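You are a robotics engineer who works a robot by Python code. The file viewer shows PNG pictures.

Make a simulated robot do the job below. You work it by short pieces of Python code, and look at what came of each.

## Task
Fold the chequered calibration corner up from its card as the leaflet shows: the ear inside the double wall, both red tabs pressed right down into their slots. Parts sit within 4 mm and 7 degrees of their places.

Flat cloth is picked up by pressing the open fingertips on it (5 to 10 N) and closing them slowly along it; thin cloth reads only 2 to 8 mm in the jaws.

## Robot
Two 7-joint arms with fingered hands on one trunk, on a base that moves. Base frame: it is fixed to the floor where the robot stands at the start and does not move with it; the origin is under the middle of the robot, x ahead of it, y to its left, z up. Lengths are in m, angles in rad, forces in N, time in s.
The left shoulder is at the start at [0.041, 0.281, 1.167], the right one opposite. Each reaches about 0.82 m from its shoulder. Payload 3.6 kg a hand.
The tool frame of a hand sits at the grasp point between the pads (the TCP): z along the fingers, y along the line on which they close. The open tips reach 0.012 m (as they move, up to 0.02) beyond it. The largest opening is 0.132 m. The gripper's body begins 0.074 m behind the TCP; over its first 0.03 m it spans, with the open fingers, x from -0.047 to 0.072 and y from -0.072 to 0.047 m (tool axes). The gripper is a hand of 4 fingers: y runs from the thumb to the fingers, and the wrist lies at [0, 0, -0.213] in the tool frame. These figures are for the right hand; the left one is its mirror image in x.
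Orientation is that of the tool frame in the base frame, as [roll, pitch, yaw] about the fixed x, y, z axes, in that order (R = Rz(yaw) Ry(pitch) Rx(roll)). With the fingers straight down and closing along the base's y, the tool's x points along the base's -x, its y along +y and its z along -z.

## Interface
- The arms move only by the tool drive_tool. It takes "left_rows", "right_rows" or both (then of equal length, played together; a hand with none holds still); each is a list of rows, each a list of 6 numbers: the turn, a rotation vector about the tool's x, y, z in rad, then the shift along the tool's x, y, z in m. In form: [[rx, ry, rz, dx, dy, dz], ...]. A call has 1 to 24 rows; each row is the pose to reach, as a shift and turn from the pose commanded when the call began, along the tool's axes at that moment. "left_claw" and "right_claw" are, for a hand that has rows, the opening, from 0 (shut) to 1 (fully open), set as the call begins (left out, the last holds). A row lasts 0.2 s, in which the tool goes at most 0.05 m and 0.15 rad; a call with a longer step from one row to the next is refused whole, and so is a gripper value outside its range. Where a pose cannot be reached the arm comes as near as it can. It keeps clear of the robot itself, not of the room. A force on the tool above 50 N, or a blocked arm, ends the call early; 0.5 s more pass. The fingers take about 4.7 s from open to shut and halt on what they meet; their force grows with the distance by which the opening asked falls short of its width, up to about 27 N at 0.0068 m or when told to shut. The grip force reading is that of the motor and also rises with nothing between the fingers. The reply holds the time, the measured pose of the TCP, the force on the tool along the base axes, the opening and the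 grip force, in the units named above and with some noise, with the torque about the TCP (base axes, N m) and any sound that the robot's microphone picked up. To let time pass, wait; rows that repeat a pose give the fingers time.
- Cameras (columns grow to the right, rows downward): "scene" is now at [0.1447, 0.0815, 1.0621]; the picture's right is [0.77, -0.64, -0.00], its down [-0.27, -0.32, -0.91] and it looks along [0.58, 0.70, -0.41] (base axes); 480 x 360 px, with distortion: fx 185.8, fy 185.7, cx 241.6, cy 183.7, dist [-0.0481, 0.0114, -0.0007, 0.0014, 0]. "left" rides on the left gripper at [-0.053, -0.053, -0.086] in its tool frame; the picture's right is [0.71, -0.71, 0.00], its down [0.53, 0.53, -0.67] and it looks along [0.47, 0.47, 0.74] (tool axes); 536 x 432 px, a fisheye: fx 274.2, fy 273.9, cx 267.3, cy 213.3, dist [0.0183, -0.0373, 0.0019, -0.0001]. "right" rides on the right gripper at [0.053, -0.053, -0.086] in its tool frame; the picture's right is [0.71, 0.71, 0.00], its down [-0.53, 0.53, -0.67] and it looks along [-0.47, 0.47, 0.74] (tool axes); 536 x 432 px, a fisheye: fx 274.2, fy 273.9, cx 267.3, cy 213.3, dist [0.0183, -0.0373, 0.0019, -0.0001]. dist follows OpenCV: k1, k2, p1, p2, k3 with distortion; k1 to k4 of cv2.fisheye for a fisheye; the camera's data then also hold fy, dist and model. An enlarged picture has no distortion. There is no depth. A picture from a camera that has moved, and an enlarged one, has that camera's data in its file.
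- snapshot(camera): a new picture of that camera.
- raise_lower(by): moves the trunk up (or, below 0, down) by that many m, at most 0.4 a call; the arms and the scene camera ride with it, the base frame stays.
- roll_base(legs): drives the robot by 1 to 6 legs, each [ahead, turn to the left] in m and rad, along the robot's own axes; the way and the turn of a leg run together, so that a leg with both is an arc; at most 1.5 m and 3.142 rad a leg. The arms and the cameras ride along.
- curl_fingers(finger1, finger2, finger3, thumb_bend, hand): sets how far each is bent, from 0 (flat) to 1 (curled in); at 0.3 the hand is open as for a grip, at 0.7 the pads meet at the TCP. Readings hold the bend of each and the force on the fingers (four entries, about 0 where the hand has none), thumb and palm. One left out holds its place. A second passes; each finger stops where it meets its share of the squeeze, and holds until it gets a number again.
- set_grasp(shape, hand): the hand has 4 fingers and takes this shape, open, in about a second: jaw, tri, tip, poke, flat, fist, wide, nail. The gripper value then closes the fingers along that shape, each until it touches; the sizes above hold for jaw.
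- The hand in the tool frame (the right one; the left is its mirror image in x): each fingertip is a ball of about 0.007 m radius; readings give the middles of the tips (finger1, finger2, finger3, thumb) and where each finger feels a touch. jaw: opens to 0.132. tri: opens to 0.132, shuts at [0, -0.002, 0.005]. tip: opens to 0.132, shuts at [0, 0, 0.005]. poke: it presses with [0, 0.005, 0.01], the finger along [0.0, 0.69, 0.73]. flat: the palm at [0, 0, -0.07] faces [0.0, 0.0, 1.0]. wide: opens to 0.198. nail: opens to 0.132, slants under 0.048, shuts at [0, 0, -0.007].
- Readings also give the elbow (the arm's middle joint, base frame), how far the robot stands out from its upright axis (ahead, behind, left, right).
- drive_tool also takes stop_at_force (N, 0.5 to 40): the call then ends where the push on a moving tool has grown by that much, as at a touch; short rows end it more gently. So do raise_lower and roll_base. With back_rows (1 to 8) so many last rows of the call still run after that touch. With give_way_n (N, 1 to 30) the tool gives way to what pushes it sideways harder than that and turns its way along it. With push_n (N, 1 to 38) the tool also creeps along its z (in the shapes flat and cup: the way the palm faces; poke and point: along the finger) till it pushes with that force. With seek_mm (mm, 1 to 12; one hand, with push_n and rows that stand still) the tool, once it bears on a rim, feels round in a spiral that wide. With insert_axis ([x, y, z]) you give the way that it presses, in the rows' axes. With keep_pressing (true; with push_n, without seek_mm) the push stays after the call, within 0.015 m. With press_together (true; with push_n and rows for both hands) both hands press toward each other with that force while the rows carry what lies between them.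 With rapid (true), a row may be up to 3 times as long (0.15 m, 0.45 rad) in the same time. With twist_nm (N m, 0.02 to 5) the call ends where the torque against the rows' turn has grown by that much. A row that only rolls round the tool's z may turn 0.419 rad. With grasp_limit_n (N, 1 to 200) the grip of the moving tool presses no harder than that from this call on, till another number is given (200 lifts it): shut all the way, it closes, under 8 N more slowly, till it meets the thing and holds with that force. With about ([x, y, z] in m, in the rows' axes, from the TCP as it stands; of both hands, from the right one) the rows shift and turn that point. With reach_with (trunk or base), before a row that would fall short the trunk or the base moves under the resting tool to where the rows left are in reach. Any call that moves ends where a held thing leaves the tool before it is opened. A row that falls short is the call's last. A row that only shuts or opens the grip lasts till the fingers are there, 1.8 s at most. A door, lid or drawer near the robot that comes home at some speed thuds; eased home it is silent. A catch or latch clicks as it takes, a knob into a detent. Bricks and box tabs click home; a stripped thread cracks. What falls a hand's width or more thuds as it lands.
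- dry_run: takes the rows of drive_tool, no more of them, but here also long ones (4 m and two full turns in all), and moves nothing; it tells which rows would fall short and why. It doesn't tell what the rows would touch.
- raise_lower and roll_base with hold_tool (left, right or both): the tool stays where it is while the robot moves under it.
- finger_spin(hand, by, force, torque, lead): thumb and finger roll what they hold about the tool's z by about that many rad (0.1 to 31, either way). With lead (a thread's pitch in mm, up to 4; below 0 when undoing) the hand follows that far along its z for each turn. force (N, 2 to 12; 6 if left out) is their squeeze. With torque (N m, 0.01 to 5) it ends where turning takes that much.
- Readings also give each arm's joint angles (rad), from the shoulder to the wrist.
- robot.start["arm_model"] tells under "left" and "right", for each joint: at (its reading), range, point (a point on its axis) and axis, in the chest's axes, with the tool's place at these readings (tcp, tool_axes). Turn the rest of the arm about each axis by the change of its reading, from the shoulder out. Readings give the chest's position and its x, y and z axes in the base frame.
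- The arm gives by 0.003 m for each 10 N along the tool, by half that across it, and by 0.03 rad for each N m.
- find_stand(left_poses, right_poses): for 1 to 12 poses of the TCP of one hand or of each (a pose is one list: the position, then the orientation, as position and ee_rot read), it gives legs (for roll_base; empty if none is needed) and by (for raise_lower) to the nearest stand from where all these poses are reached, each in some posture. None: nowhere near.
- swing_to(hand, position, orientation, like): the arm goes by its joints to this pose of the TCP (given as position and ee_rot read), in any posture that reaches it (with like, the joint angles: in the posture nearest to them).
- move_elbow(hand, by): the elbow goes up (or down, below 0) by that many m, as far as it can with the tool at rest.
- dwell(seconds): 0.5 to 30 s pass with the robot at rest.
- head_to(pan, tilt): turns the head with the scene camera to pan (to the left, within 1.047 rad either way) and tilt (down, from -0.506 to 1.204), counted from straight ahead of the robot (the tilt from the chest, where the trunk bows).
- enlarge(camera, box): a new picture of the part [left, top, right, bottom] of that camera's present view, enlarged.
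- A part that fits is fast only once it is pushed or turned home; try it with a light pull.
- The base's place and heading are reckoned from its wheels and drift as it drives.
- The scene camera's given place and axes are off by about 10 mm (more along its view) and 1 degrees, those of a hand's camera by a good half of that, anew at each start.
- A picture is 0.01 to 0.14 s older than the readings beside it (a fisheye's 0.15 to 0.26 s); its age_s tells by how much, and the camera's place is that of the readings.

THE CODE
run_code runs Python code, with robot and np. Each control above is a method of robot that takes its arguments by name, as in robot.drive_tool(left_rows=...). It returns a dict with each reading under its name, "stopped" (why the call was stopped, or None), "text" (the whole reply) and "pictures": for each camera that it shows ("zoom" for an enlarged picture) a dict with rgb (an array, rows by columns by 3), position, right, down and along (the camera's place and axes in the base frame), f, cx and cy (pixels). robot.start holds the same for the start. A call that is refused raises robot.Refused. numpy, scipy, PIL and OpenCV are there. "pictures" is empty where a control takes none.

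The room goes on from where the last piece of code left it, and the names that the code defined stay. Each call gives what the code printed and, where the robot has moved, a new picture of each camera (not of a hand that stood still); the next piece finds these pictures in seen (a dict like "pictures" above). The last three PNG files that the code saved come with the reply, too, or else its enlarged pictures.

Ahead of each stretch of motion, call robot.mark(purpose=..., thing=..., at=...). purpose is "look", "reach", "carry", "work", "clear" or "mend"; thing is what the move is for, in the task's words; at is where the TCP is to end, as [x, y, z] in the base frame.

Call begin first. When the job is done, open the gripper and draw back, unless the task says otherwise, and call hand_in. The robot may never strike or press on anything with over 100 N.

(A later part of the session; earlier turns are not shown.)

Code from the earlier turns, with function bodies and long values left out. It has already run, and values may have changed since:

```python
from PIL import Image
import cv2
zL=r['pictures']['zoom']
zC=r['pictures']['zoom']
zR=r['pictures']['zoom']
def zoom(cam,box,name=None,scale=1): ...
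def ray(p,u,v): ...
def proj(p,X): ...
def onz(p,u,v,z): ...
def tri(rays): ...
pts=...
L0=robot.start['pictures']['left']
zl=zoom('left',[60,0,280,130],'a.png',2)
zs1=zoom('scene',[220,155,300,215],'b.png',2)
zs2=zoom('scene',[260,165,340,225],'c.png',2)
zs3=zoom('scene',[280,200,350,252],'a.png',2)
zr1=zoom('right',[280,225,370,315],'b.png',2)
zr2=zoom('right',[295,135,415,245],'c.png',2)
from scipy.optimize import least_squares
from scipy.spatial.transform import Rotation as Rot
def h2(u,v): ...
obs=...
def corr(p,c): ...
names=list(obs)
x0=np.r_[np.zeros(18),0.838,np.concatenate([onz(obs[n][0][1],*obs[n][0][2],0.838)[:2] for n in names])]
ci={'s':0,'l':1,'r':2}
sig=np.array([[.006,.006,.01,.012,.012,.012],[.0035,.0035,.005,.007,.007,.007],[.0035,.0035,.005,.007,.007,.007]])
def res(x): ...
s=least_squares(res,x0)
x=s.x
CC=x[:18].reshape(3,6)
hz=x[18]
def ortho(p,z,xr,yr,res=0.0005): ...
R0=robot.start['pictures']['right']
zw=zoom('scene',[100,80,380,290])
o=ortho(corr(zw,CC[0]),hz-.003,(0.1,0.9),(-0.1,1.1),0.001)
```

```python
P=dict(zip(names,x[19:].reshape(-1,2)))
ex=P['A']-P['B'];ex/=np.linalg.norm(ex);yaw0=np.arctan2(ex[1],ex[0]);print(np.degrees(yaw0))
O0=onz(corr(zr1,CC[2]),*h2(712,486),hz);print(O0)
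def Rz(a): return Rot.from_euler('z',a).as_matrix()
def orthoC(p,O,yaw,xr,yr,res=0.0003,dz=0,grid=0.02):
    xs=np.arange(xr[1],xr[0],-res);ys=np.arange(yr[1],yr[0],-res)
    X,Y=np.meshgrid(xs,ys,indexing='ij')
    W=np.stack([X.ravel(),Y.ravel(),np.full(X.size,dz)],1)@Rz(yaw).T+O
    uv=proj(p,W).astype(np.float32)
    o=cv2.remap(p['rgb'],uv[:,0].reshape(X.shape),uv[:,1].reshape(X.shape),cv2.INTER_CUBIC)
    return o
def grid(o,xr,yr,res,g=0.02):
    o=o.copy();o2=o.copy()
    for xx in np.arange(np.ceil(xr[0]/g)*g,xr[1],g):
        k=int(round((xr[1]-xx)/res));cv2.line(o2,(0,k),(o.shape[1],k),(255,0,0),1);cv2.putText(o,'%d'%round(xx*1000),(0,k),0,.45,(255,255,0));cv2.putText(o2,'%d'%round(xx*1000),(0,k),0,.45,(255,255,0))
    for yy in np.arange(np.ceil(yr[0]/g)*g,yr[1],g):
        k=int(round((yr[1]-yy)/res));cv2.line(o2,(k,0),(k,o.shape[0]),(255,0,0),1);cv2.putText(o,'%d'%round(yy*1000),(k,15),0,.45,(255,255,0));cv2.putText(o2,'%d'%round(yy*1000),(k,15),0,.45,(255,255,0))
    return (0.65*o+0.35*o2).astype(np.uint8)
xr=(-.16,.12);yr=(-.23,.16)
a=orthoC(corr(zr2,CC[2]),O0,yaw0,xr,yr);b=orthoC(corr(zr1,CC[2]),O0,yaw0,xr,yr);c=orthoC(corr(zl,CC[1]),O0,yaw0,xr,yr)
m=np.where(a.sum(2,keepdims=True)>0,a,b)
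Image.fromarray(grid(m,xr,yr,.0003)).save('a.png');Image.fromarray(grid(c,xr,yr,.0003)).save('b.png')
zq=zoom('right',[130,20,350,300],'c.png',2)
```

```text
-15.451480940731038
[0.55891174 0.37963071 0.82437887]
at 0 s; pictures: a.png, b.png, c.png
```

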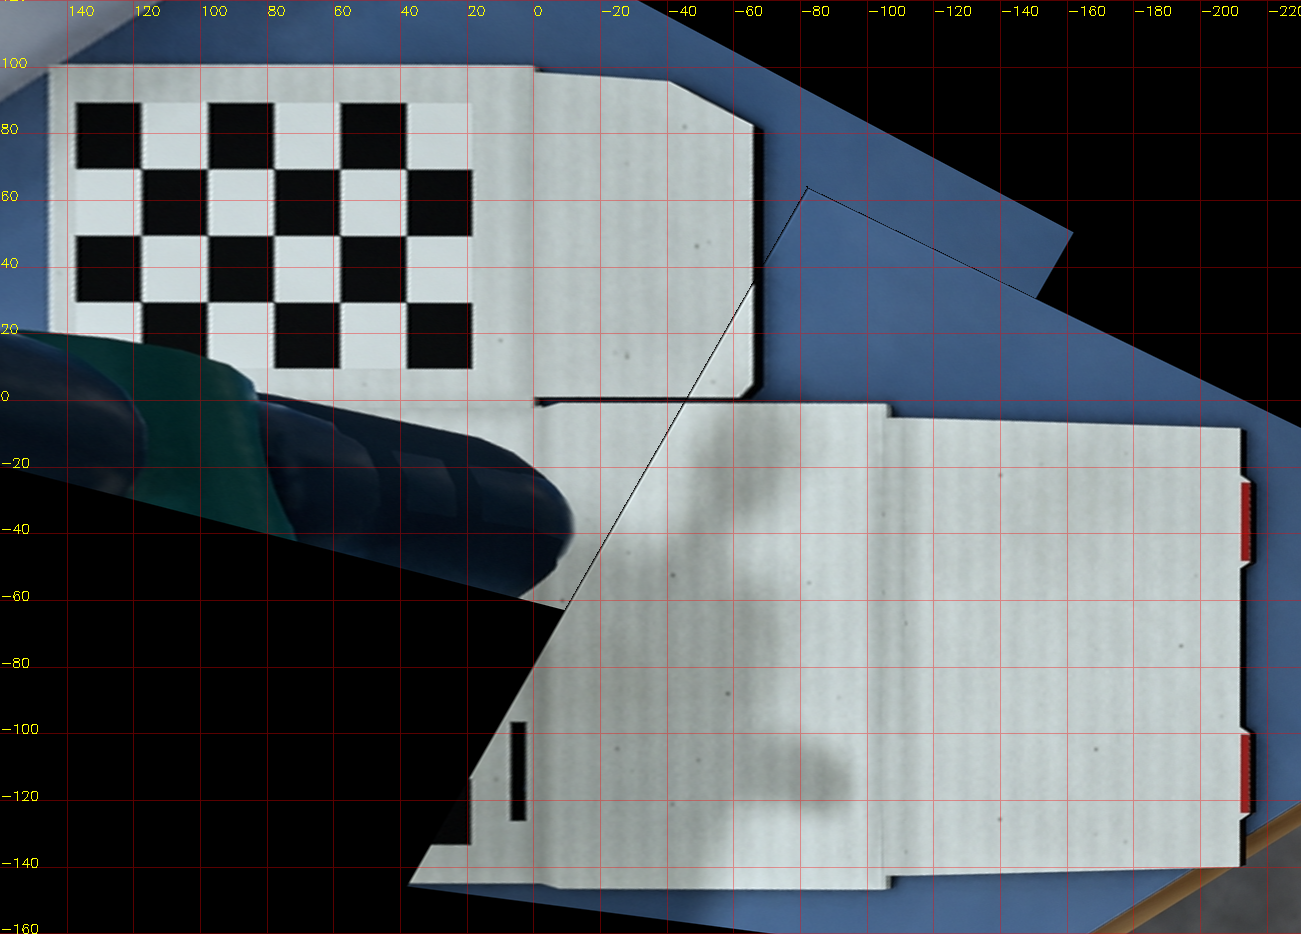

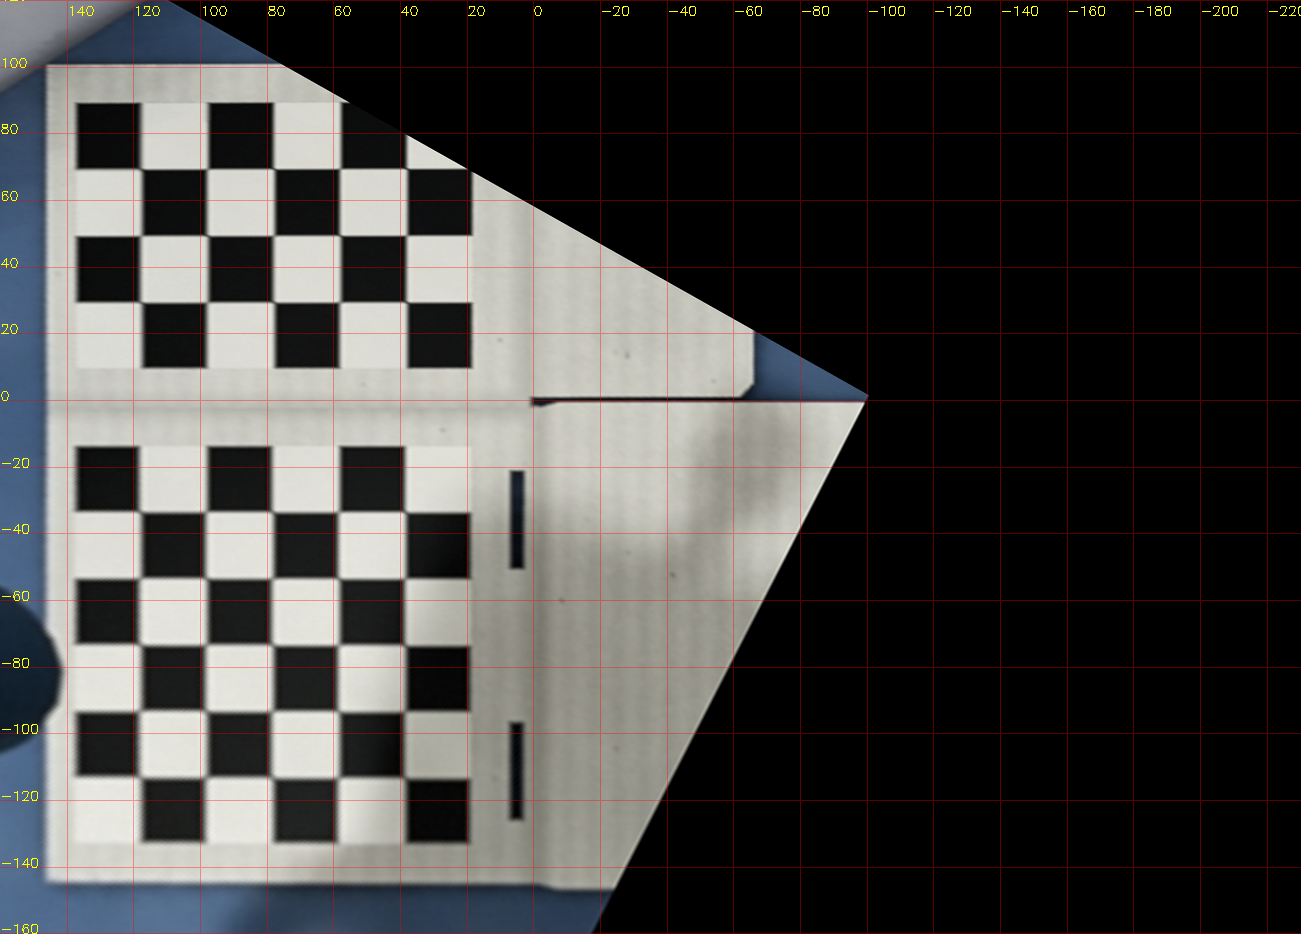

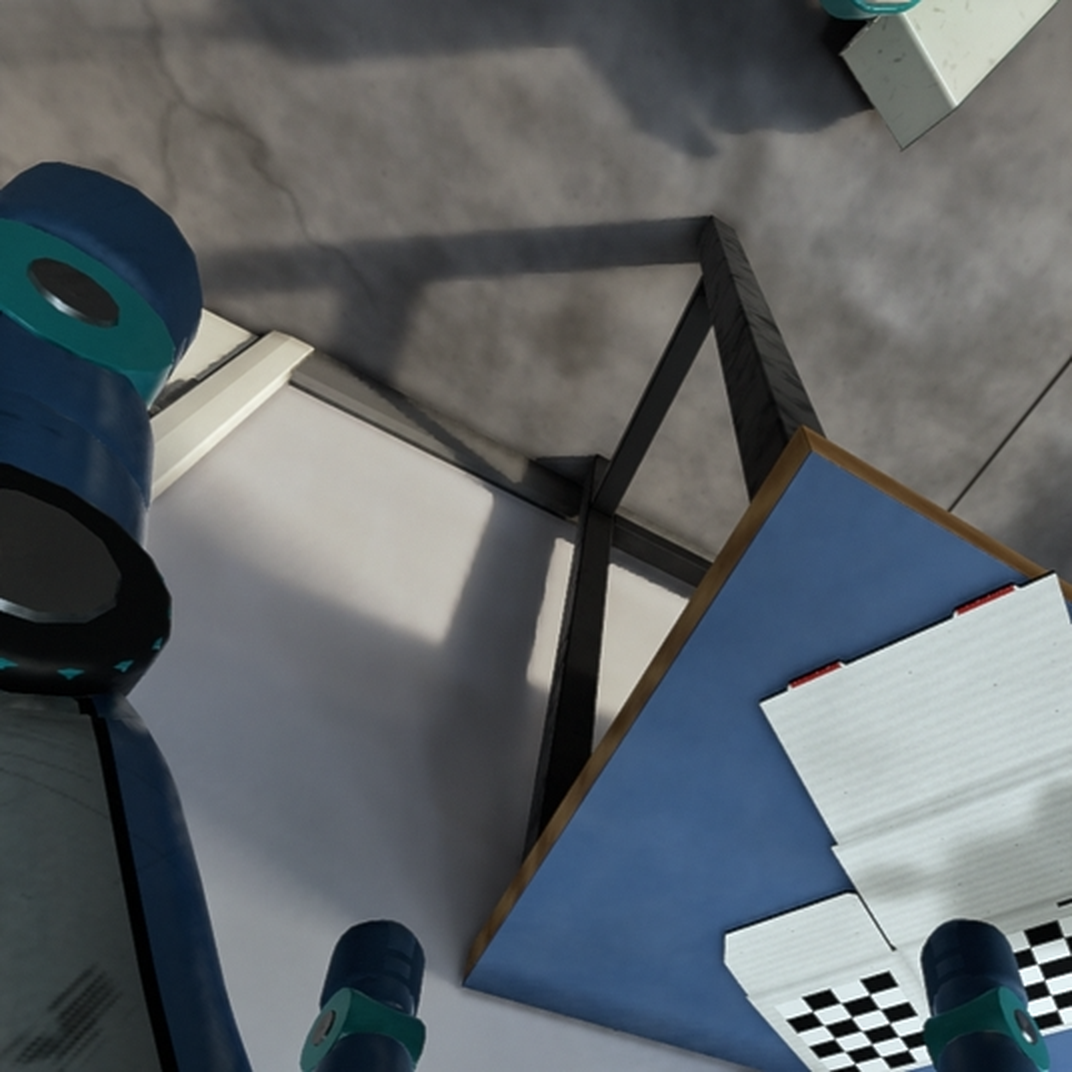

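```python
cs=lambda p:corr(p,CC[0]);cl=lambda p:corr(p,CC[1]);cr=lambda p:corr(p,CC[2])
zt=hz-.003
a=onz(cs(zL),243,341,zt);b=onz(cs(zL),412,290,zt);c=onz(cs(zL),105,252,zt);print('leaf base',a,b,c)
n=np.cross(c-a,[0,0,1]);e=(c-a)/np.linalg.norm(c-a)
o,d=ray(cs(zL),346,29);t=((a-o)@e)/(d@e);print('leaf top right',o+t*d)
o,d=ray(cs(zL),170,36);t=((c-o)@e)/(d@e);print('leaf top left',o+t*d)
for nm,uv,z in [('wall floor',(530,458),0),('wall floor2',(315,345),0),('leg front',(712,217),0),('leg back',(598,456),0),('tab FR',(812,447),zt),('tab BR',(478,987),zt),('base corner',(903,150),0.15)]:
    p=onz(cr(zq),*h2(*uv),z);print(nm,p.round(3),round(p[:2]@[.961,.277],3),round(p[:2]@[-.277,.961],3))
zh=zoom('scene',[180,20,290,120],'a.png',2)
zf=zoom('right',[135,245,215,365],'b.png',1.5)
zf2=zoom('scene',[395,55,480,145],'c.png',2)
```

```text
leaf base [0.26883716 0.6827157  0.82137887] [0.45925723 0.70410331 0.82137887] [0.21906014 1.10840215 0.82137887]
leaf top right [0.41712778 0.70005584 1.08477182]
leaf top left [0.3628628  1.12521751 1.08406505]
wall floor [0.788 0.154 0.   ] 0.8 -0.071
wall floor2 [ 0.868 -0.127  0.   ] 0.799 -0.362
leg front [0.426 0.13  0.   ] 0.445 0.007
leg back [0.72  0.218 0.   ] 0.752 0.01
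tab FR [0.406 0.105 0.821] 0.419 -0.012
tab BR [0.774 0.224 0.821] 0.806 0.0
base corner [0.254 0.202 0.15 ] 0.301 0.124
at 0 s; pictures: a.png, b.png, c.png
```

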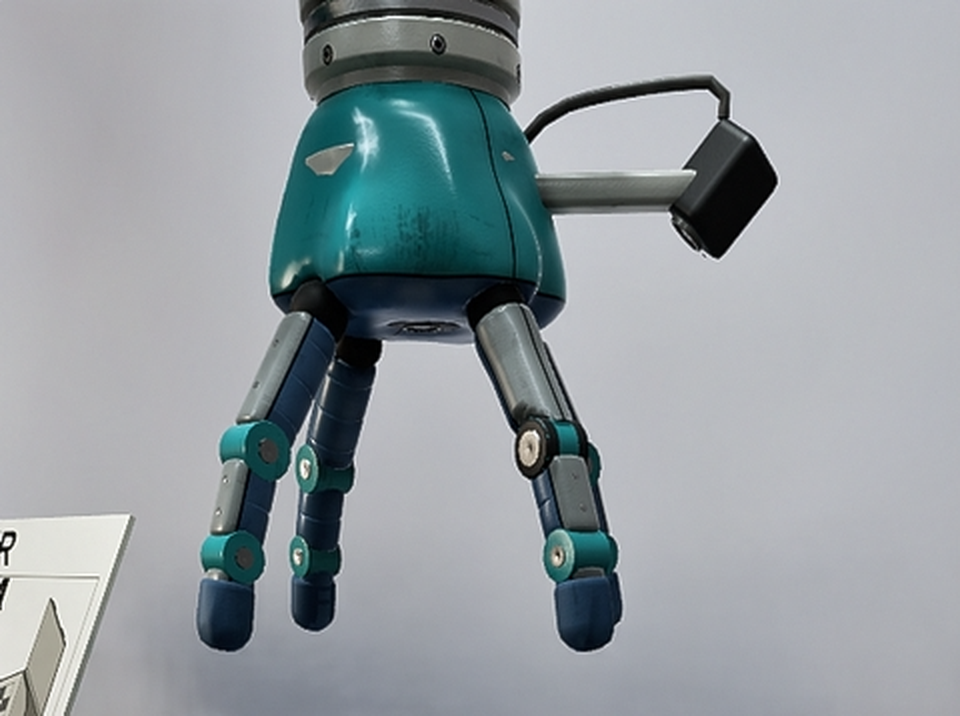

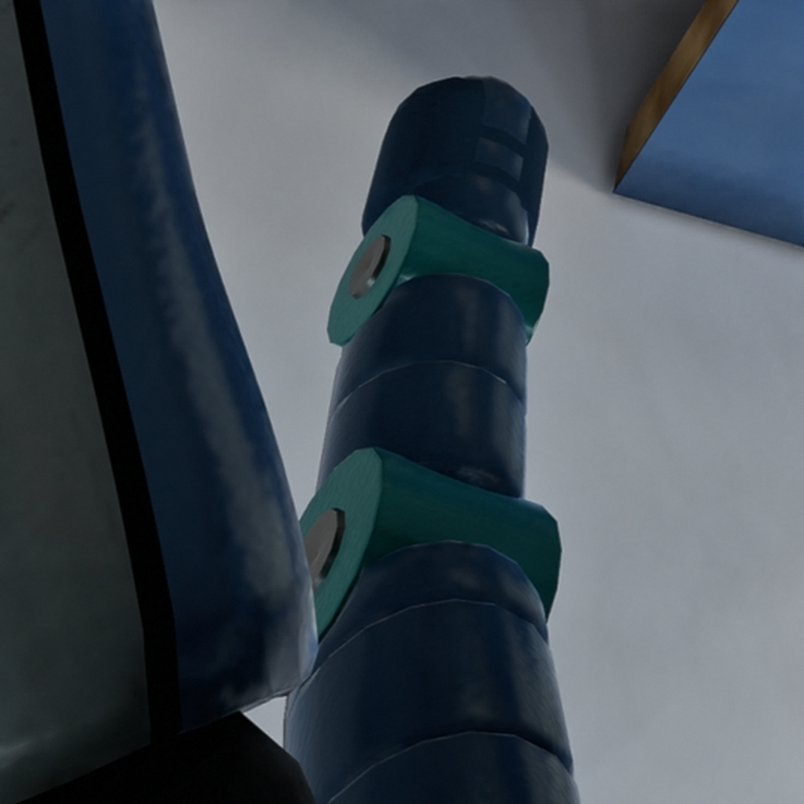

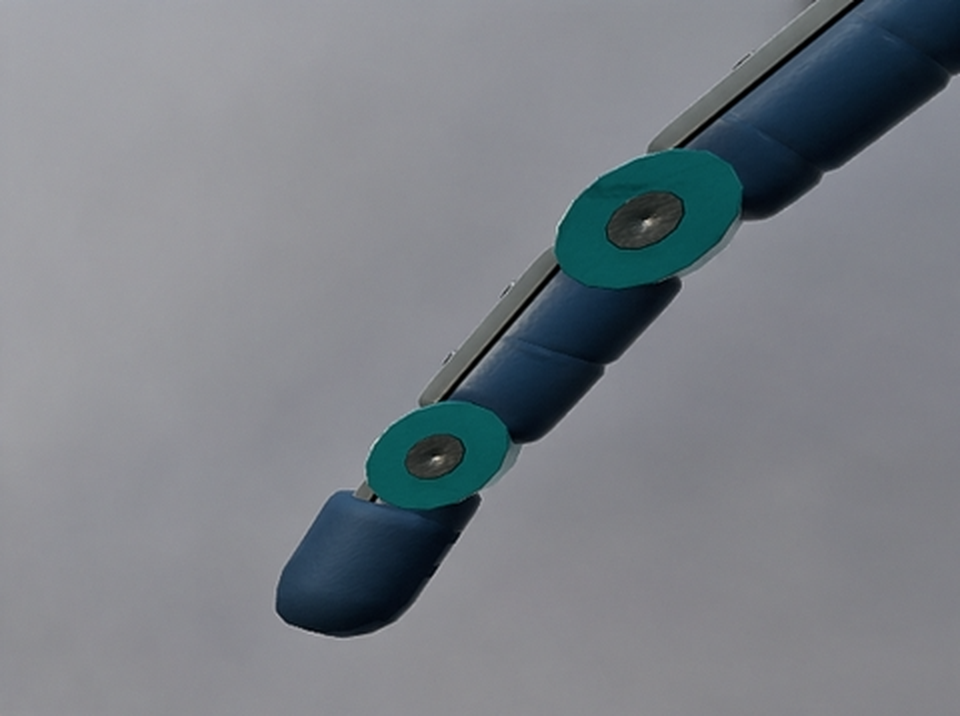

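```python
AM=robot.start['arm_model']
def fk(side,q):
    m=AM[side];R=np.eye(3);t=np.zeros(3);Ps=[];As=[]
    for i in range(7):
        p=np.array(m['point'][i]);a=np.array(m['axis'][i]);a=a/np.linalg.norm(a)
        Ps.append(R@p+t);As.append(R@a)
        Ri=Rot.from_rotvec(a*(q[i]-m['at'][i])).as_matrix()
        t=R@(p-Ri@p)+t;R=R@Ri
    return R@np.array(m['tcp'])+t,R@np.array(m['tool_axes']).T,np.array(Ps),np.array(As)
def ik(side,q,p,Rt,n=60):
    q=np.array(q,float);rg=np.array(AM[side]['range'])
    for i in range(n):
        x,R,Ps,As=fk(side,q)
        e=np.r_[p-x,0.3*Rot.from_matrix(Rt@R.T).as_rotvec()]
        if np.linalg.norm(e)<2e-4:break
        J=np.vstack([np.cross(As,x-Ps).T,0.3*As.T])
        e2=e*min(1,0.04/np.linalg.norm(e))
        w=np.clip(np.minimum(q-rg[:,0],rg[:,1]-q)/0.3,0.03,1)
        q=np.clip(q+w*(J.T@np.linalg.solve((J*w)@J.T+1e-4*np.eye(6),e2)),rg[:,0]+.03,rg[:,1]-.03)
    return q,np.linalg.norm(e),Ps
def C2W(p,O=None,yaw=None):
    O=O0 if O is None else O;yaw=yaw0 if yaw is None else yaw
    return O+Rz(yaw)@(np.array(p,float)/1000)
RD=np.diag([-1.,1,-1])
def Rtool(yawdeg,tilt=0,az=0):
    # card-frame: yaw from standard; wrist leans by tilt toward azimuth az
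    a=np.radians(az);ax=np.array([-np.sin(a),np.cos(a),0])
    return Rz(yaw0)@Rot.from_rotvec(ax*np.radians(tilt)).as_matrix()@Rz(np.radians(yawdeg))@RD
Rch0=np.array(robot.start['chest axes']).T
leafpts=np.array([ (np.array([.269,.683,.821])*(1-u)+np.array([.417,.70,1.085])*u)+v*np.array([-.05,.425,0]) for u in np.linspace(0,1,12) for v in np.linspace(0,1,14)])
def segd(a,b,Pn):
    t=np.clip((Pn-a)@(b-a)/((b-a)@(b-a)),0,1);return np.linalg.norm(a+t[:,None]*(b-a)-Pn,axis=1).min()
def evalstand(bx,by,hd,dz,shift=np.zeros(3),az=115,tilt=25,verbose=True):
    Rc=Rz(hd)@Rch0;pc=np.array([bx,by,0])+Rz(hd)@np.array([.006,0,1.16+dz])
    out=[]
    q,e,Ps=ik('left',AM['left']['at'],Rc.T@(C2W([-105,135,23])+shift-pc),Rc.T@Rtool(az+45,tilt,az))
    W=Ps@Rc.T+pc
    s='L e%.3f clr %.3f elb %s q %s'%(e,min(segd(W[3],W[5],leafpts),segd(W[1],W[3],leafpts)),W[3].round(2),q.round(1))
    q=AM['right']['at']
    for p,yw in [([90,20,5],90),([-30,20,95],90),([-40,-10,85],0),([-72,-200,5],0),([-72,20,200],0),([-72,0,40],45)]:
        q,e,Ps=ik('right',q,Rc.T@(C2W(p)+shift-pc),Rc.T@Rtool(yw))
        s+=' | e%.3f q4 %.2f q6 %.2f'%(e,q[3],q[5])
    leg=Rz(-hd)@(np.array([.426,.13,0])-[bx,by,0]);leg2=Rz(-hd)@(np.array([.415,.168,0])-[bx,by,0])
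    print((bx,by,round(np.degrees(hd)),dz),'leg',leg[:2].round(2),leg2[:2].round(2),'edge %.2f'%(.419-bx*.961-by*.277),s)
for b in [(.13,.2,30,0),(.15,.18,35,0),(.14,.22,25,0),(.15,.2,35,.08),(.17,.17,40,0),(.13,.25,16,0),(.15,.2,25,.05)]:
    evalstand(b[0],b[1],np.radians(b[2]),b[3])
print()
for b in [(.12,.12,25,0),(.12,.12,30,0.05),(.11,.15,25,0.05),(.12,.08,30,0),(.12,.14,30,.1)]:
    evalstand(b[0],b[1],np.radians(b[2]),b[3],np.array([-.048,-.087,0]))
```

```text
(0.13, 0.2, 30, 0) leg [ 0.22 -0.21] [ 0.23 -0.17] edge 0.24 L e0.000 clr 0.051 elb [0.2  0.69 1.03] q [ 1.   0.6 -0.8  1.4 -1.7  1.5  1.2] | e0.000 q4 1.13 q6 -1.46 | e0.000 q4 1.47 q6 -1.65 | e0.000 q4 1.63 q6 -1.76 | e0.000 q4 2.33 q6 -1.73 | e0.000 q4 1.51 q6 -1.89 | e0.000 q4 1.57 q6 -1.64
(0.15, 0.18, 35, 0) leg [ 0.2 -0.2] [ 0.21 -0.16] edge 0.22 L e0.000 clr 0.060 elb [0.19 0.66 1.03] q [ 1.   0.5 -0.9  1.3 -1.7  1.5  1.2] | e0.000 q4 1.27 q6 -1.47 | e0.000 q4 1.54 q6 -1.66 | e0.000 q4 1.69 q6 -1.78 | e0.000 q4 2.37 q6 -1.76 | e0.000 q4 1.56 q6 -1.90 | e0.000 q4 1.62 q6 -1.66
(0.14, 0.22, 25, 0) leg [ 0.22 -0.2 ] [ 0.23 -0.16] edge 0.22 L e0.000 clr 0.036 elb [0.21 0.73 1.02] q [ 0.9  0.7 -0.8  1.6 -1.7  1.4  1.4] | e0.000 q4 1.11 q6 -1.46 | e0.000 q4 1.47 q6 -1.65 | e0.000 q4 1.63 q6 -1.76 | e0.000 q4 2.33 q6 -1.73 | e0.000 q4 1.51 q6 -1.89 | e0.000 q4 1.57 q6 -1.65
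(0.15, 0.2, 35, 0.08) leg [ 0.19 -0.22] [ 0.2  -0.18] edge 0.22 L e0.000 clr 0.065 elb [0.19 0.65 1.07] q [ 0.9  0.4 -0.9  1.2 -1.8  1.4  1.1] | e0.000 q4 1.19 q6 -1.32 | e0.000 q4 1.56 q6 -1.54 | e0.000 q4 1.69 q6 -1.70 | e0.000 q4 2.26 q6 -1.63 | e0.000 q4 1.67 q6 -1.88 | e0.000 q4 1.59 q6 -1.56
(0.17, 0.17, 40, 0) leg [ 0.17 -0.2 ] [ 0.19 -0.16] edge 0.21 L e0.000 clr 0.067 elb [0.19 0.64 1.03] q [ 1.   0.4 -0.9  1.3 -1.7  1.5  1.1] | e0.000 q4 1.43 q6 -1.48 | e0.000 q4 1.65 q6 -1.68 | e0.000 q4 1.79 q6 -1.80 | e0.000 q4 2.43 q6 -1.79 | e0.000 q4 1.65 q6 -1.92 | e0.000 q4 1.71 q6 -1.69
(0.13, 0.25, 16, 0) leg [ 0.25 -0.2 ] [ 0.25 -0.16] edge 0.22 L e0.000 clr 0.016 elb [0.23 0.77 1.03] q [ 0.8  0.9 -0.8  1.8 -1.7  1.4  1.6] | e0.000 q4 0.87 q6 -1.43 | e0.000 q4 1.37 q6 -1.63 | e0.000 q4 1.53 q6 -1.74 | e0.000 q4 2.25 q6 -1.70 | e0.000 q4 1.43 q6 -1.87 | e0.000 q4 1.50 q6 -1.62
(0.15, 0.2, 25, 0.05) leg [ 0.22 -0.18] [ 0.23 -0.14] edge 0.22 L e0.000 clr 0.046 elb [0.2  0.7  1.05] q [ 0.8  0.7 -0.8  1.5 -1.8  1.4  1.3] | e0.000 q4 0.92 q6 -1.36 | e0.000 q4 1.36 q6 -1.56 | e0.000 q4 1.52 q6 -1.70 | e0.000 q4 2.19 q6 -1.67 | e0.000 q4 1.45 q6 -1.85 | e0.000 q4 1.43 q6 -1.56

(0.12, 0.12, 25, 0) leg [ 0.28 -0.12] [ 0.29 -0.08] edge 0.27 L e0.000 clr 0.129 elb [0.16 0.64 1.02] q [ 0.8  0.8 -0.8  1.7 -1.7  1.4  1.4] | e0.000 q4 1.17 q6 -1.47 | e0.000 q4 1.48 q6 -1.65 | e0.000 q4 1.64 q6 -1.77 | e0.000 q4 2.33 q6 -1.77 | e0.000 q4 1.51 q6 -1.90 | e0.000 q4 1.57 q6 -1.66
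(0.12, 0.12, 30, 0.05) leg [ 0.27 -0.14] [ 0.28 -0.11] edge 0.27 L e0.000 clr 0.142 elb [0.15 0.61 1.05] q [ 0.8  0.6 -0.9  1.5 -1.8  1.4  1.2] | e0.000 q4 1.22 q6 -1.38 | e0.000 q4 1.56 q6 -1.59 | e0.000 q4 1.69 q6 -1.74 | e0.000 q4 2.30 q6 -1.71 | e0.000 q4 1.63 q6 -1.90 | e0.000 q4 1.60 q6 -1.61
(0.11, 0.15, 25, 0.05) leg [ 0.28 -0.15] [ 0.28 -0.11] edge 0.27 L e0.000 clr 0.129 elb [0.16 0.64 1.04] q [ 0.8  0.7 -0.9  1.6 -1.8  1.4  1.4] | e0.000 q4 1.17 q6 -1.38 | e0.000 q4 1.56 q6 -1.59 | e0.000 q4 1.70 q6 -1.74 | e0.000 q4 2.31 q6 -1.68 | e0.000 q4 1.65 q6 -1.89 | e0.000 q4 1.62 q6 -1.60
(0.12, 0.08, 30, 0) leg [ 0.29 -0.11] [ 0.3  -0.07] edge 0.28 L e0.000 clr 0.146 elb [0.15 0.59 1.03] q [ 0.9  0.7 -0.8  1.5 -1.7  1.5  1.2] | e0.000 q4 1.11 q6 -1.46 | e0.000 q4 1.40 q6 -1.65 | e0.000 q4 1.56 q6 -1.76 | e0.000 q4 2.28 q6 -1.77 | e0.000 q4 1.41 q6 -1.89 | e0.000 q4 1.48 q6 -1.64
(0.12, 0.14, 30, 0.1) leg [ 0.26 -0.16] [ 0.27 -0.12] edge 0.26 L e0.000 clr 0.144 elb [0.15 0.61 1.07] q [ 0.8  0.5 -0.9  1.4 -1.9  1.3  1.2] | e0.000 q4 1.18 q6 -1.29 | e0.000 q4 1.58 q6 -1.51 | e0.000 q4 1.71 q6 -1.70 | e0.000 q4 2.23 q6 -1.61 | e0.000 q4 1.71 q6 -1.89 | e0.000 q4 1.60 q6 -1.54
at 0 s; pictures: none, as the robot has not moved
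```

```python
zb1=zoom('right',[260,0,420,70],'a.png',1.6)
zb2=zoom('left',[340,0,470,130],'b.png',1.6)
Image.fromarray(np.hstack([R0['rgb'],L0['rgb']])).resize((1608,648),Image.LANCZOS).save('c.png')
```

```text
at 0 s; pictures: a.png, b.png, c.png
```

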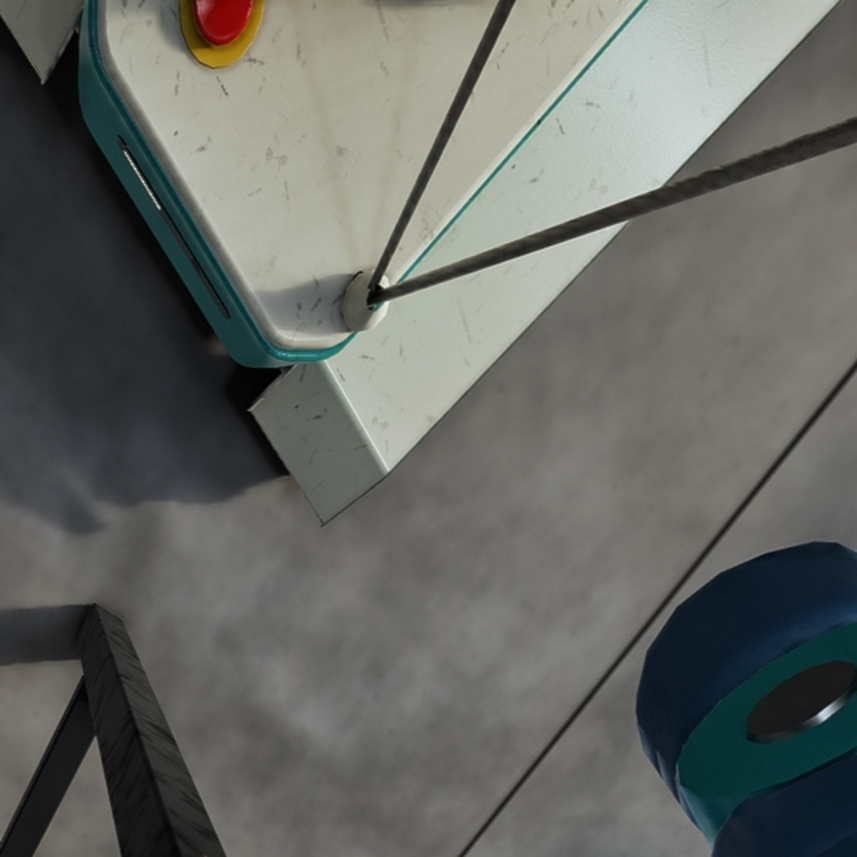

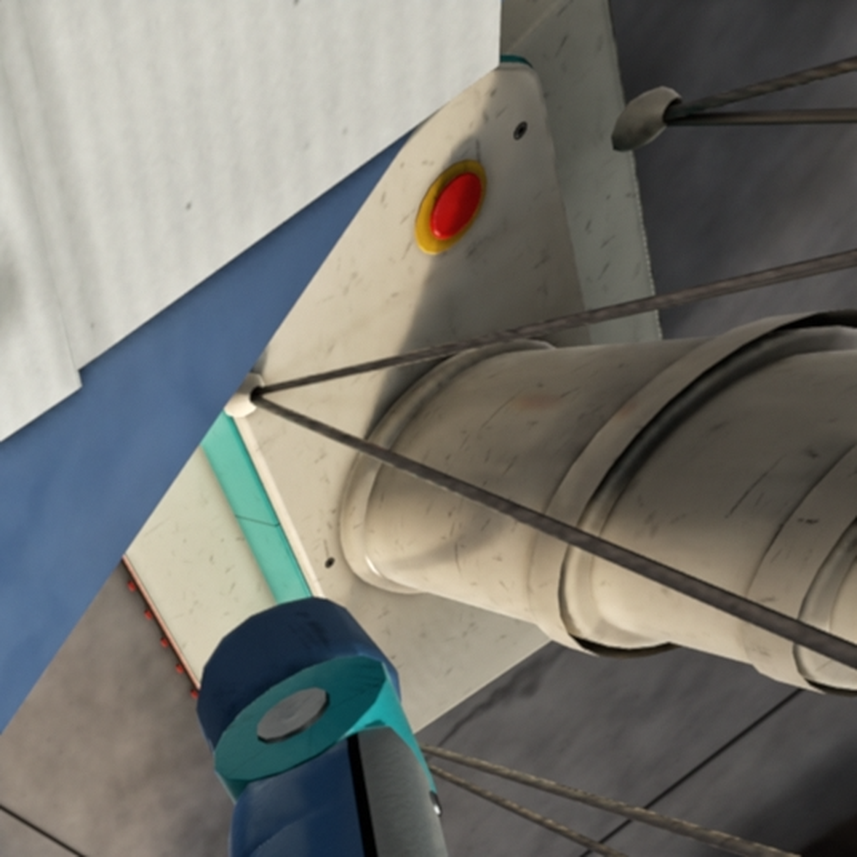

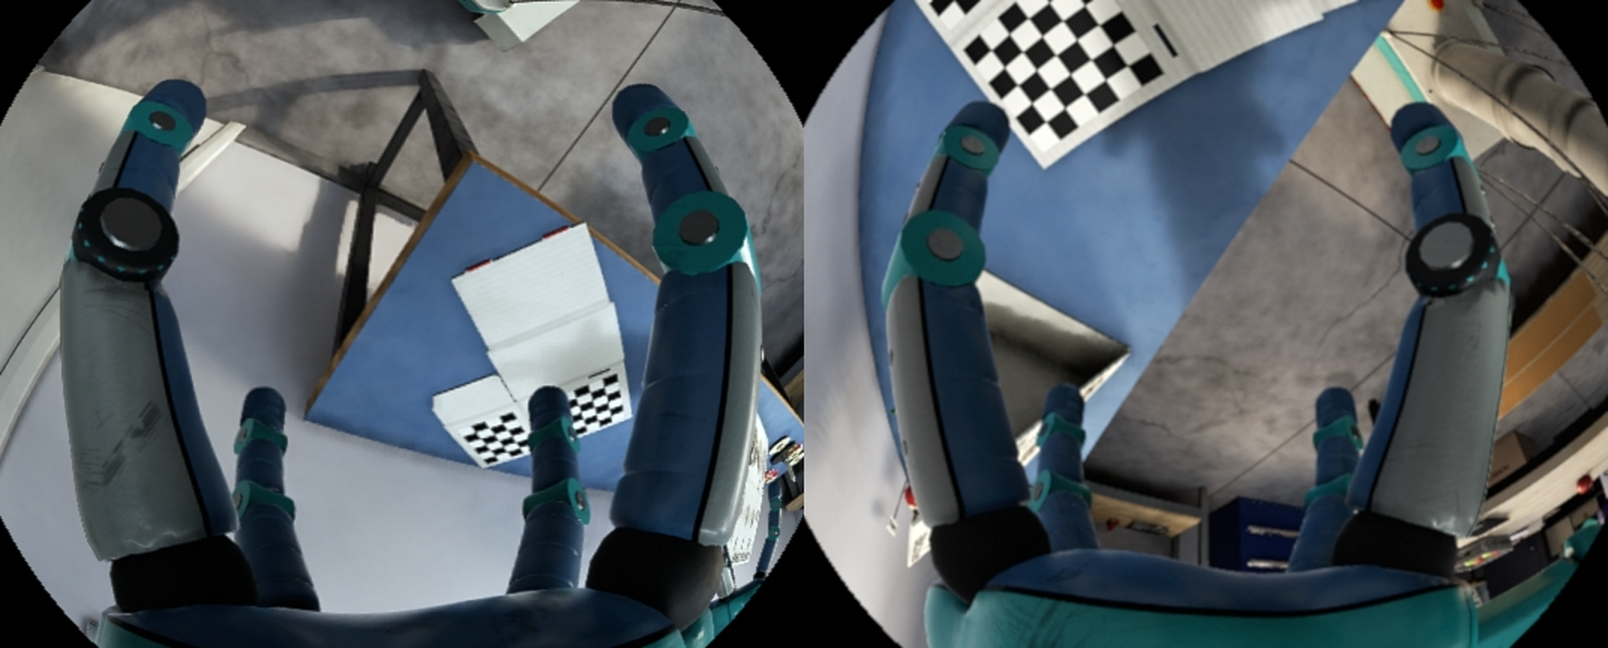

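```python
print(tri([ray(cr(zb1),368/1.6,299/1.6),ray(cl(zb2),246/1.6,396/1.6)]))
print(tri([ray(cr(zb1),222/1.6,10/1.6),ray(cl(zb2),456/1.6,205/1.6)]))
for z in (0.1,0.13,0.16,0.19):
    print(z,[onz(cr(zb1),u/1.6,v/1.6,z)[:2].round(3) for u,v in [(323,526),(249,410),(42,85)]])
sh=np.array([-.05,-.09,0])
for b in [(.11,.07,33,0.0),(.10,.10,35,0.0),(.095,.095,45,0.0),(.105,.09,40,0.0),(.105,.09,40,0.05),(.10,.14,30,0.0)]:
    evalstand(b[0],b[1],np.radians(b[2]),b[3],np.zeros(3))
    evalstand(b[0],b[1],np.radians(b[2]),b[3],sh)
```

```text
(array([0.18502043, 0.10318866, 0.25813349]), [0.0006799991368941171, 0.0006799991368941636])
(array([ 0.18147155, -0.05019464,  0.26804445]), [0.0004893754062734713, 0.000489375406273445])
0.1 [array([0.25 , 0.213]), array([0.25 , 0.111]), array([ 0.249, -0.119])]
0.13 [array([0.253, 0.206]), array([0.253, 0.107]), array([ 0.253, -0.116])]
0.16 [array([0.257, 0.2  ]), array([0.257, 0.104]), array([ 0.256, -0.113])]
0.19 [array([0.26 , 0.193]), array([0.26, 0.1 ]), array([ 0.26, -0.11])]
(0.11, 0.07, 33, 0.0) leg [ 0.3  -0.12] [ 0.31 -0.08] edge 0.29 L e0.000 clr 0.093 elb [0.21 0.54 1.07] q [ 1.2  0.5 -0.8  0.7 -1.7  1.6  0.7] | e0.095 q4 0.19 q6 -1.32 | e0.031 q4 0.06 q6 -1.50 | e0.132 q4 0.06 q6 -1.52 | e0.362 q4 0.06 q6 -1.69 | e0.049 q4 0.06 q6 -1.68 | e0.057 q4 0.06 q6 -1.44
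(0.11, 0.07, 33, 0.0) leg [ 0.3  -0.12] [ 0.31 -0.08] edge 0.29 L e0.000 clr 0.155 elb [0.14 0.57 1.03] q [ 0.9  0.6 -0.8  1.4 -1.7  1.5  1.1] | e0.000 q4 1.14 q6 -1.46 | e0.000 q4 1.42 q6 -1.65 | e0.000 q4 1.58 q6 -1.76 | e0.000 q4 2.29 q6 -1.77 | e0.000 q4 1.43 q6 -1.89 | e0.000 q4 1.50 q6 -1.64
(0.1, 0.1, 35, 0.0) leg [ 0.28 -0.16] [ 0.3  -0.12] edge 0.30 L e0.000 clr 0.092 elb [0.2  0.55 1.07] q [ 1.2  0.4 -0.8  0.7 -1.7  1.5  0.7] | e0.005 q4 0.13 q6 -1.35 | e0.194 q4 0.06 q6 -1.53 | e0.223 q4 0.06 q6 -1.58 | e0.423 q4 0.06 q6 -1.72 | e0.167 q4 0.06 q6 -1.77 | e0.141 q4 0.06 q6 -1.51
(0.1, 0.1, 35, 0.0) leg [ 0.28 -0.16] [ 0.3  -0.12] edge 0.30 L e0.000 clr 0.152 elb [0.14 0.58 1.03] q [ 1.   0.5 -0.9  1.3 -1.7  1.5  1.2] | e0.000 q4 1.32 q6 -1.47 | e0.000 q4 1.59 q6 -1.67 | e0.000 q4 1.74 q6 -1.78 | e0.000 q4 2.40 q6 -1.76 | e0.000 q4 1.61 q6 -1.91 | e0.000 q4 1.67 q6 -1.67
(0.095, 0.095, 45, 0.0) leg [ 0.26 -0.21] [ 0.28 -0.17] edge 0.30 L e0.251 clr 0.250 elb [0.24 0.38 1.15] q [ 1.6 -0.2 -0.9  0.1 -1.5  1.5  0.2] | e0.000 q4 0.87 q6 -1.43 | e0.000 q4 1.23 q6 -1.63 | e0.000 q4 1.41 q6 -1.71 | e0.000 q4 2.19 q6 -1.69 | e0.000 q4 1.26 q6 -1.85 | e0.000 q4 1.34 q6 -1.59
(0.095, 0.095, 45, 0.0) leg [ 0.26 -0.21] [ 0.28 -0.17] edge 0.30 L e0.000 clr 0.163 elb [0.14 0.52 1.05] q [ 1.2  0.2 -0.9  1.  -1.7  1.5  1. ] | e0.000 q4 1.55 q6 -1.47 | e0.000 q4 1.79 q6 -1.68 | e0.000 q4 1.91 q6 -1.79 | e0.016 q4 2.48 q6 -1.90 | e0.000 q4 1.79 q6 -1.98 | e0.000 q4 1.84 q6 -1.81
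(0.105, 0.09, 40, 0.0) leg [ 0.27 -0.18] [ 0.29 -0.14] edge 0.29 L e0.007 clr 0.101 elb [0.23 0.48 1.11] q [ 1.4  0.2 -0.9  0.2 -1.6  1.5  0.5] | e0.000 q4 0.60 q6 -1.41 | e0.000 q4 1.06 q6 -1.61 | e0.000 q4 1.27 q6 -1.69 | e0.000 q4 2.10 q6 -1.69 | e0.000 q4 1.09 q6 -1.82 | e0.000 q4 1.18 q6 -1.57
(0.105, 0.09, 40, 0.0) leg [ 0.27 -0.18] [ 0.29 -0.14] edge 0.29 L e0.000 clr 0.159 elb [0.14 0.55 1.03] q [ 1.1  0.4 -0.9  1.2 -1.7  1.5  1.1] | e0.000 q4 1.43 q6 -1.48 | e0.000 q4 1.67 q6 -1.68 | e0.000 q4 1.81 q6 -1.79 | e0.000 q4 2.45 q6 -1.77 | e0.000 q4 1.68 q6 -1.91 | e0.000 q4 1.73 q6 -1.68
(0.105, 0.09, 40, 0.05) leg [ 0.27 -0.18] [ 0.29 -0.14] edge 0.29 L e0.105 clr 0.157 elb [0.25 0.44 1.15] q [ 1.4  0.  -0.9  0.1 -1.6  1.4  0.3] | e0.001 q4 0.19 q6 -1.28 | e0.250 q4 0.06 q6 -1.46 | e0.271 q4 0.06 q6 -1.50 | e0.452 q4 0.06 q6 -1.63 | e0.202 q4 0.06 q6 -1.73 | e0.173 q4 0.06 q6 -1.43
(0.105, 0.09, 40, 0.05) leg [ 0.27 -0.18] [ 0.29 -0.14] edge 0.29 L e0.000 clr 0.161 elb [0.14 0.53 1.06] q [ 1.   0.3 -0.9  1.1 -1.8  1.5  1. ] | e0.000 q4 1.33 q6 -1.38 | e0.000 q4 1.63 q6 -1.59 | e0.000 q4 1.76 q6 -1.74 | e0.000 q4 2.35 q6 -1.70 | e0.000 q4 1.69 q6 -1.90 | e0.000 q4 1.67 q6 -1.61
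(0.1, 0.14, 30, 0.0) leg [ 0.28 -0.17] [ 0.29 -0.13] edge 0.28 L e0.000 clr 0.073 elb [0.19 0.62 1.05] q [ 1.   0.5 -0.8  1.1 -1.7  1.5  1. ] | e0.000 q4 0.31 q6 -1.38 | e0.000 q4 1.03 q6 -1.60 | e0.000 q4 1.25 q6 -1.68 | e0.000 q4 2.09 q6 -1.69 | e0.000 q4 1.09 q6 -1.82 | e0.000 q4 1.18 q6 -1.57
(0.1, 0.14, 30, 0.0) leg [ 0.28 -0.17] [ 0.29 -0.13] edge 0.28 L e0.000 clr 0.135 elb [0.15 0.63 1.02] q [ 0.9  0.6 -0.9  1.5 -1.7  1.5  1.4] | e0.000 q4 1.35 q6 -1.48 | e0.000 q4 1.66 q6 -1.67 | e0.000 q4 1.80 q6 -1.79 | e0.000 q4 2.45 q6 -1.75 | e0.000 q4 1.69 q6 -1.91 | e0.000 q4 1.74 q6 -1.68
at 0 s; pictures: none, as the robot has not moved
```

```python
print('floor left',onz(L0,455,290,0).round(2),onz(L0,470,250,0).round(2))
ST=dict(robot.start)
def upd(r,show=True,sides=('left','right')):
    ST.update({k:v for k,v in r.items() if k!='pictures'})
    if show:
        print('t',r.get('t'),'stopped:',r.get('stopped'))
        for s in sides:
            if s+'_position' in r:
                print(' ',s,'pos',r[s+'_position'],'card',W2C(r[s+'_position']).round(1),'rot',r[s+'_ee_rot'],'F',r[s+'_force'],'w',r[s+'_width'],'ff',r[s+'_finger forces'])
        ex=[l for l in r['text'].split('\n') if l.split(':')[0] not in robot.start]
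        if ex:print('  ',' | '.join(ex))
    return r
def W2C(p): return Rz(yaw0).T@(np.array(p)-O0)*1000
robot.mark(purpose='reach',thing='calibration corner card',at=[0.20,0.65,1.055])
r=upd(robot.roll_base(legs=[[0,0.576],[0.13,0]]))
print(r['robot x, y, heading'])
r=upd(robot.head_to(pan=0.05,tilt=0.55))
```

```text
floor left [-2.35  0.51  0.  ] [-1.74  0.22  0.  ]
t 3.5 stopped: None
  left pos [0.2099, 0.6337, 1.0566] card [-404.1  151.9  232.2] rot [3.142, -0.001, -2.57] F [-0.4, 0.2, 0.0] w 0.1318 ff [0.0, 0.0, 0.1, 0.1, 0.1, 0.0]
  right pos [0.4439, 0.3142, 1.0419] card [-93.4 -93.7 217.5] rot [-3.139, -0.002, -2.57] F [0.3, -0.3, -0.4] w 0.1322 ff [0.0, 0.1, 0.0, 0.1, 0.0, 0.0]
[0.115, 0.0547, 0.575]
t 5.1 stopped: None
  left pos [0.2102, 0.6337, 1.0566] card [-403.8  152.   232.2] rot [3.142, -0.001, -2.57] F [-0.1, 0.3, 0.3] w 0.1318 ff [0.1, 0.0, 0.0, 0.1, 0.1, 0.0]
  right pos [0.4443, 0.3143, 1.0418] card [-93.1 -93.5 217.4] rot [-3.141, -0.002, -2.57] F [-0.9, 0.1, 0.0] w 0.1322 ff [0.1, 0.0, 0.0, 0.0, 0.0, 0.1]
at 5 s; pictures: scene, right, left
```

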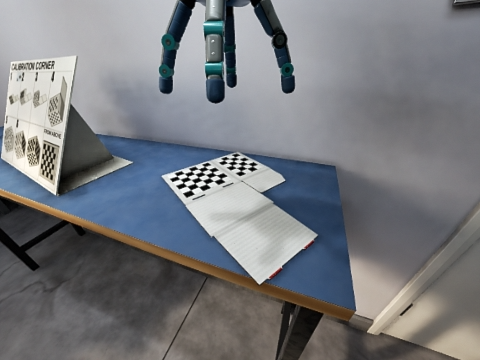

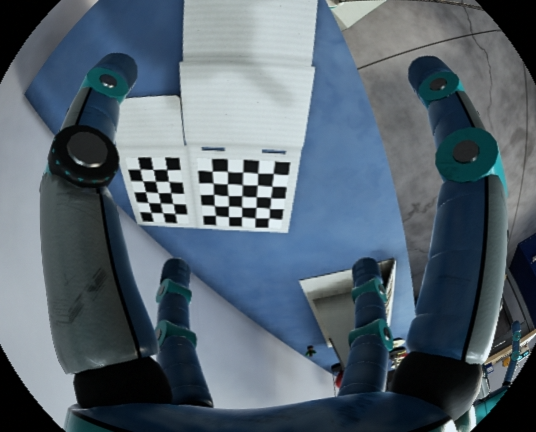

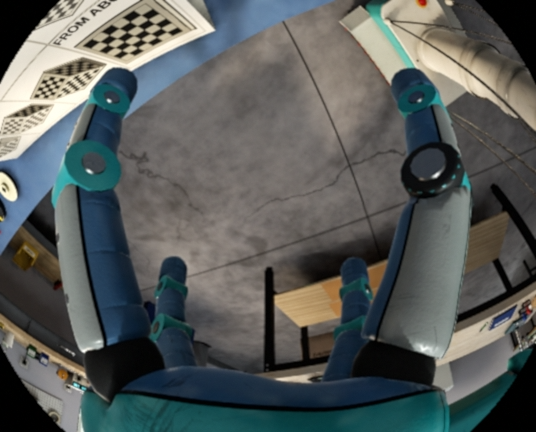

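```python
zr=zoom('right',[110,40,330,260]);zs=zoom('scene',[150,135,300,245])
SQ=19.82
def board(sq=SQ): return np.array([[-14-sq*i,18.6+sq*j,0] for i in range(1,6) for j in range(1,6)])
def detect(p,Wguess,win=5):
    g=cv2.cvtColor(p['rgb'],cv2.COLOR_RGB2GRAY)
    ok,c=cv2.findChessboardCornersSB(g,(5,5),flags=cv2.CALIB_CB_EXHAUSTIVE|cv2.CALIB_CB_ACCURACY)
    if not ok: return None
    c=c.reshape(5,5,2);uv=proj(p,Wguess);best=None
    for k in range(4):
        for t in (0,1):
            cc=np.rot90(c.transpose(1,0,2) if t else c,k).reshape(-1,2)
            e=np.abs((cc-cc.mean(0))-(uv-uv.mean(0))).mean()
            if best is None or e<best[0]:best=(e,cc)
    return best[1]
Wg=np.array([C2W(b) for b in board()])
for nm,p in (('r',cr(zr)),('s',cs(zs))):
    c=detect(p,Wg)
    if c is None: print(nm,'none');continue
    f=lambda x:(proj(p,(board()/1000)@Rot.from_euler('xyz',x[3:]).as_matrix().T+x[:3])-c).ravel()
    s=least_squares(f,np.r_[O0,0,0,yaw0]);print(nm,s.x[:3].round(4),np.degrees(s.x[3:]).round(2),np.abs(s.fun).max())
Image.fromarray(grid(orthoC(cr(zr),O0,yaw0,xr,yr),xr,yr,.0003)).save('a.png')
zz=zoom('scene',[0,50,150,200],'b.png',2)
print(ST['left_joint angles'],ST['right_joint angles'],ST['chest position'],ST['chest axes'])
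```

```text
r [0.5658 0.3713 0.8274] [ -0.12  -0.26 -16.46] 0.1396791291019781
s [0.5623 0.372  0.8255] [ -0.08  -0.13 -16.22] 0.11453478605150735
[0.86, 1.518, -0.501, 1.885, -1.424, 1.826, -0.963] [1.592, 0.25, -0.995, 1.415, 1.508, -1.84, -0.112] [0.1222, 0.0557, 1.1598] [[0.8399, 0.5421, -0.0258], [-0.5423, 0.8402, -0.0001], [0.0216, 0.014, 0.9997]]
at 5 s; pictures: a.png, b.png
```

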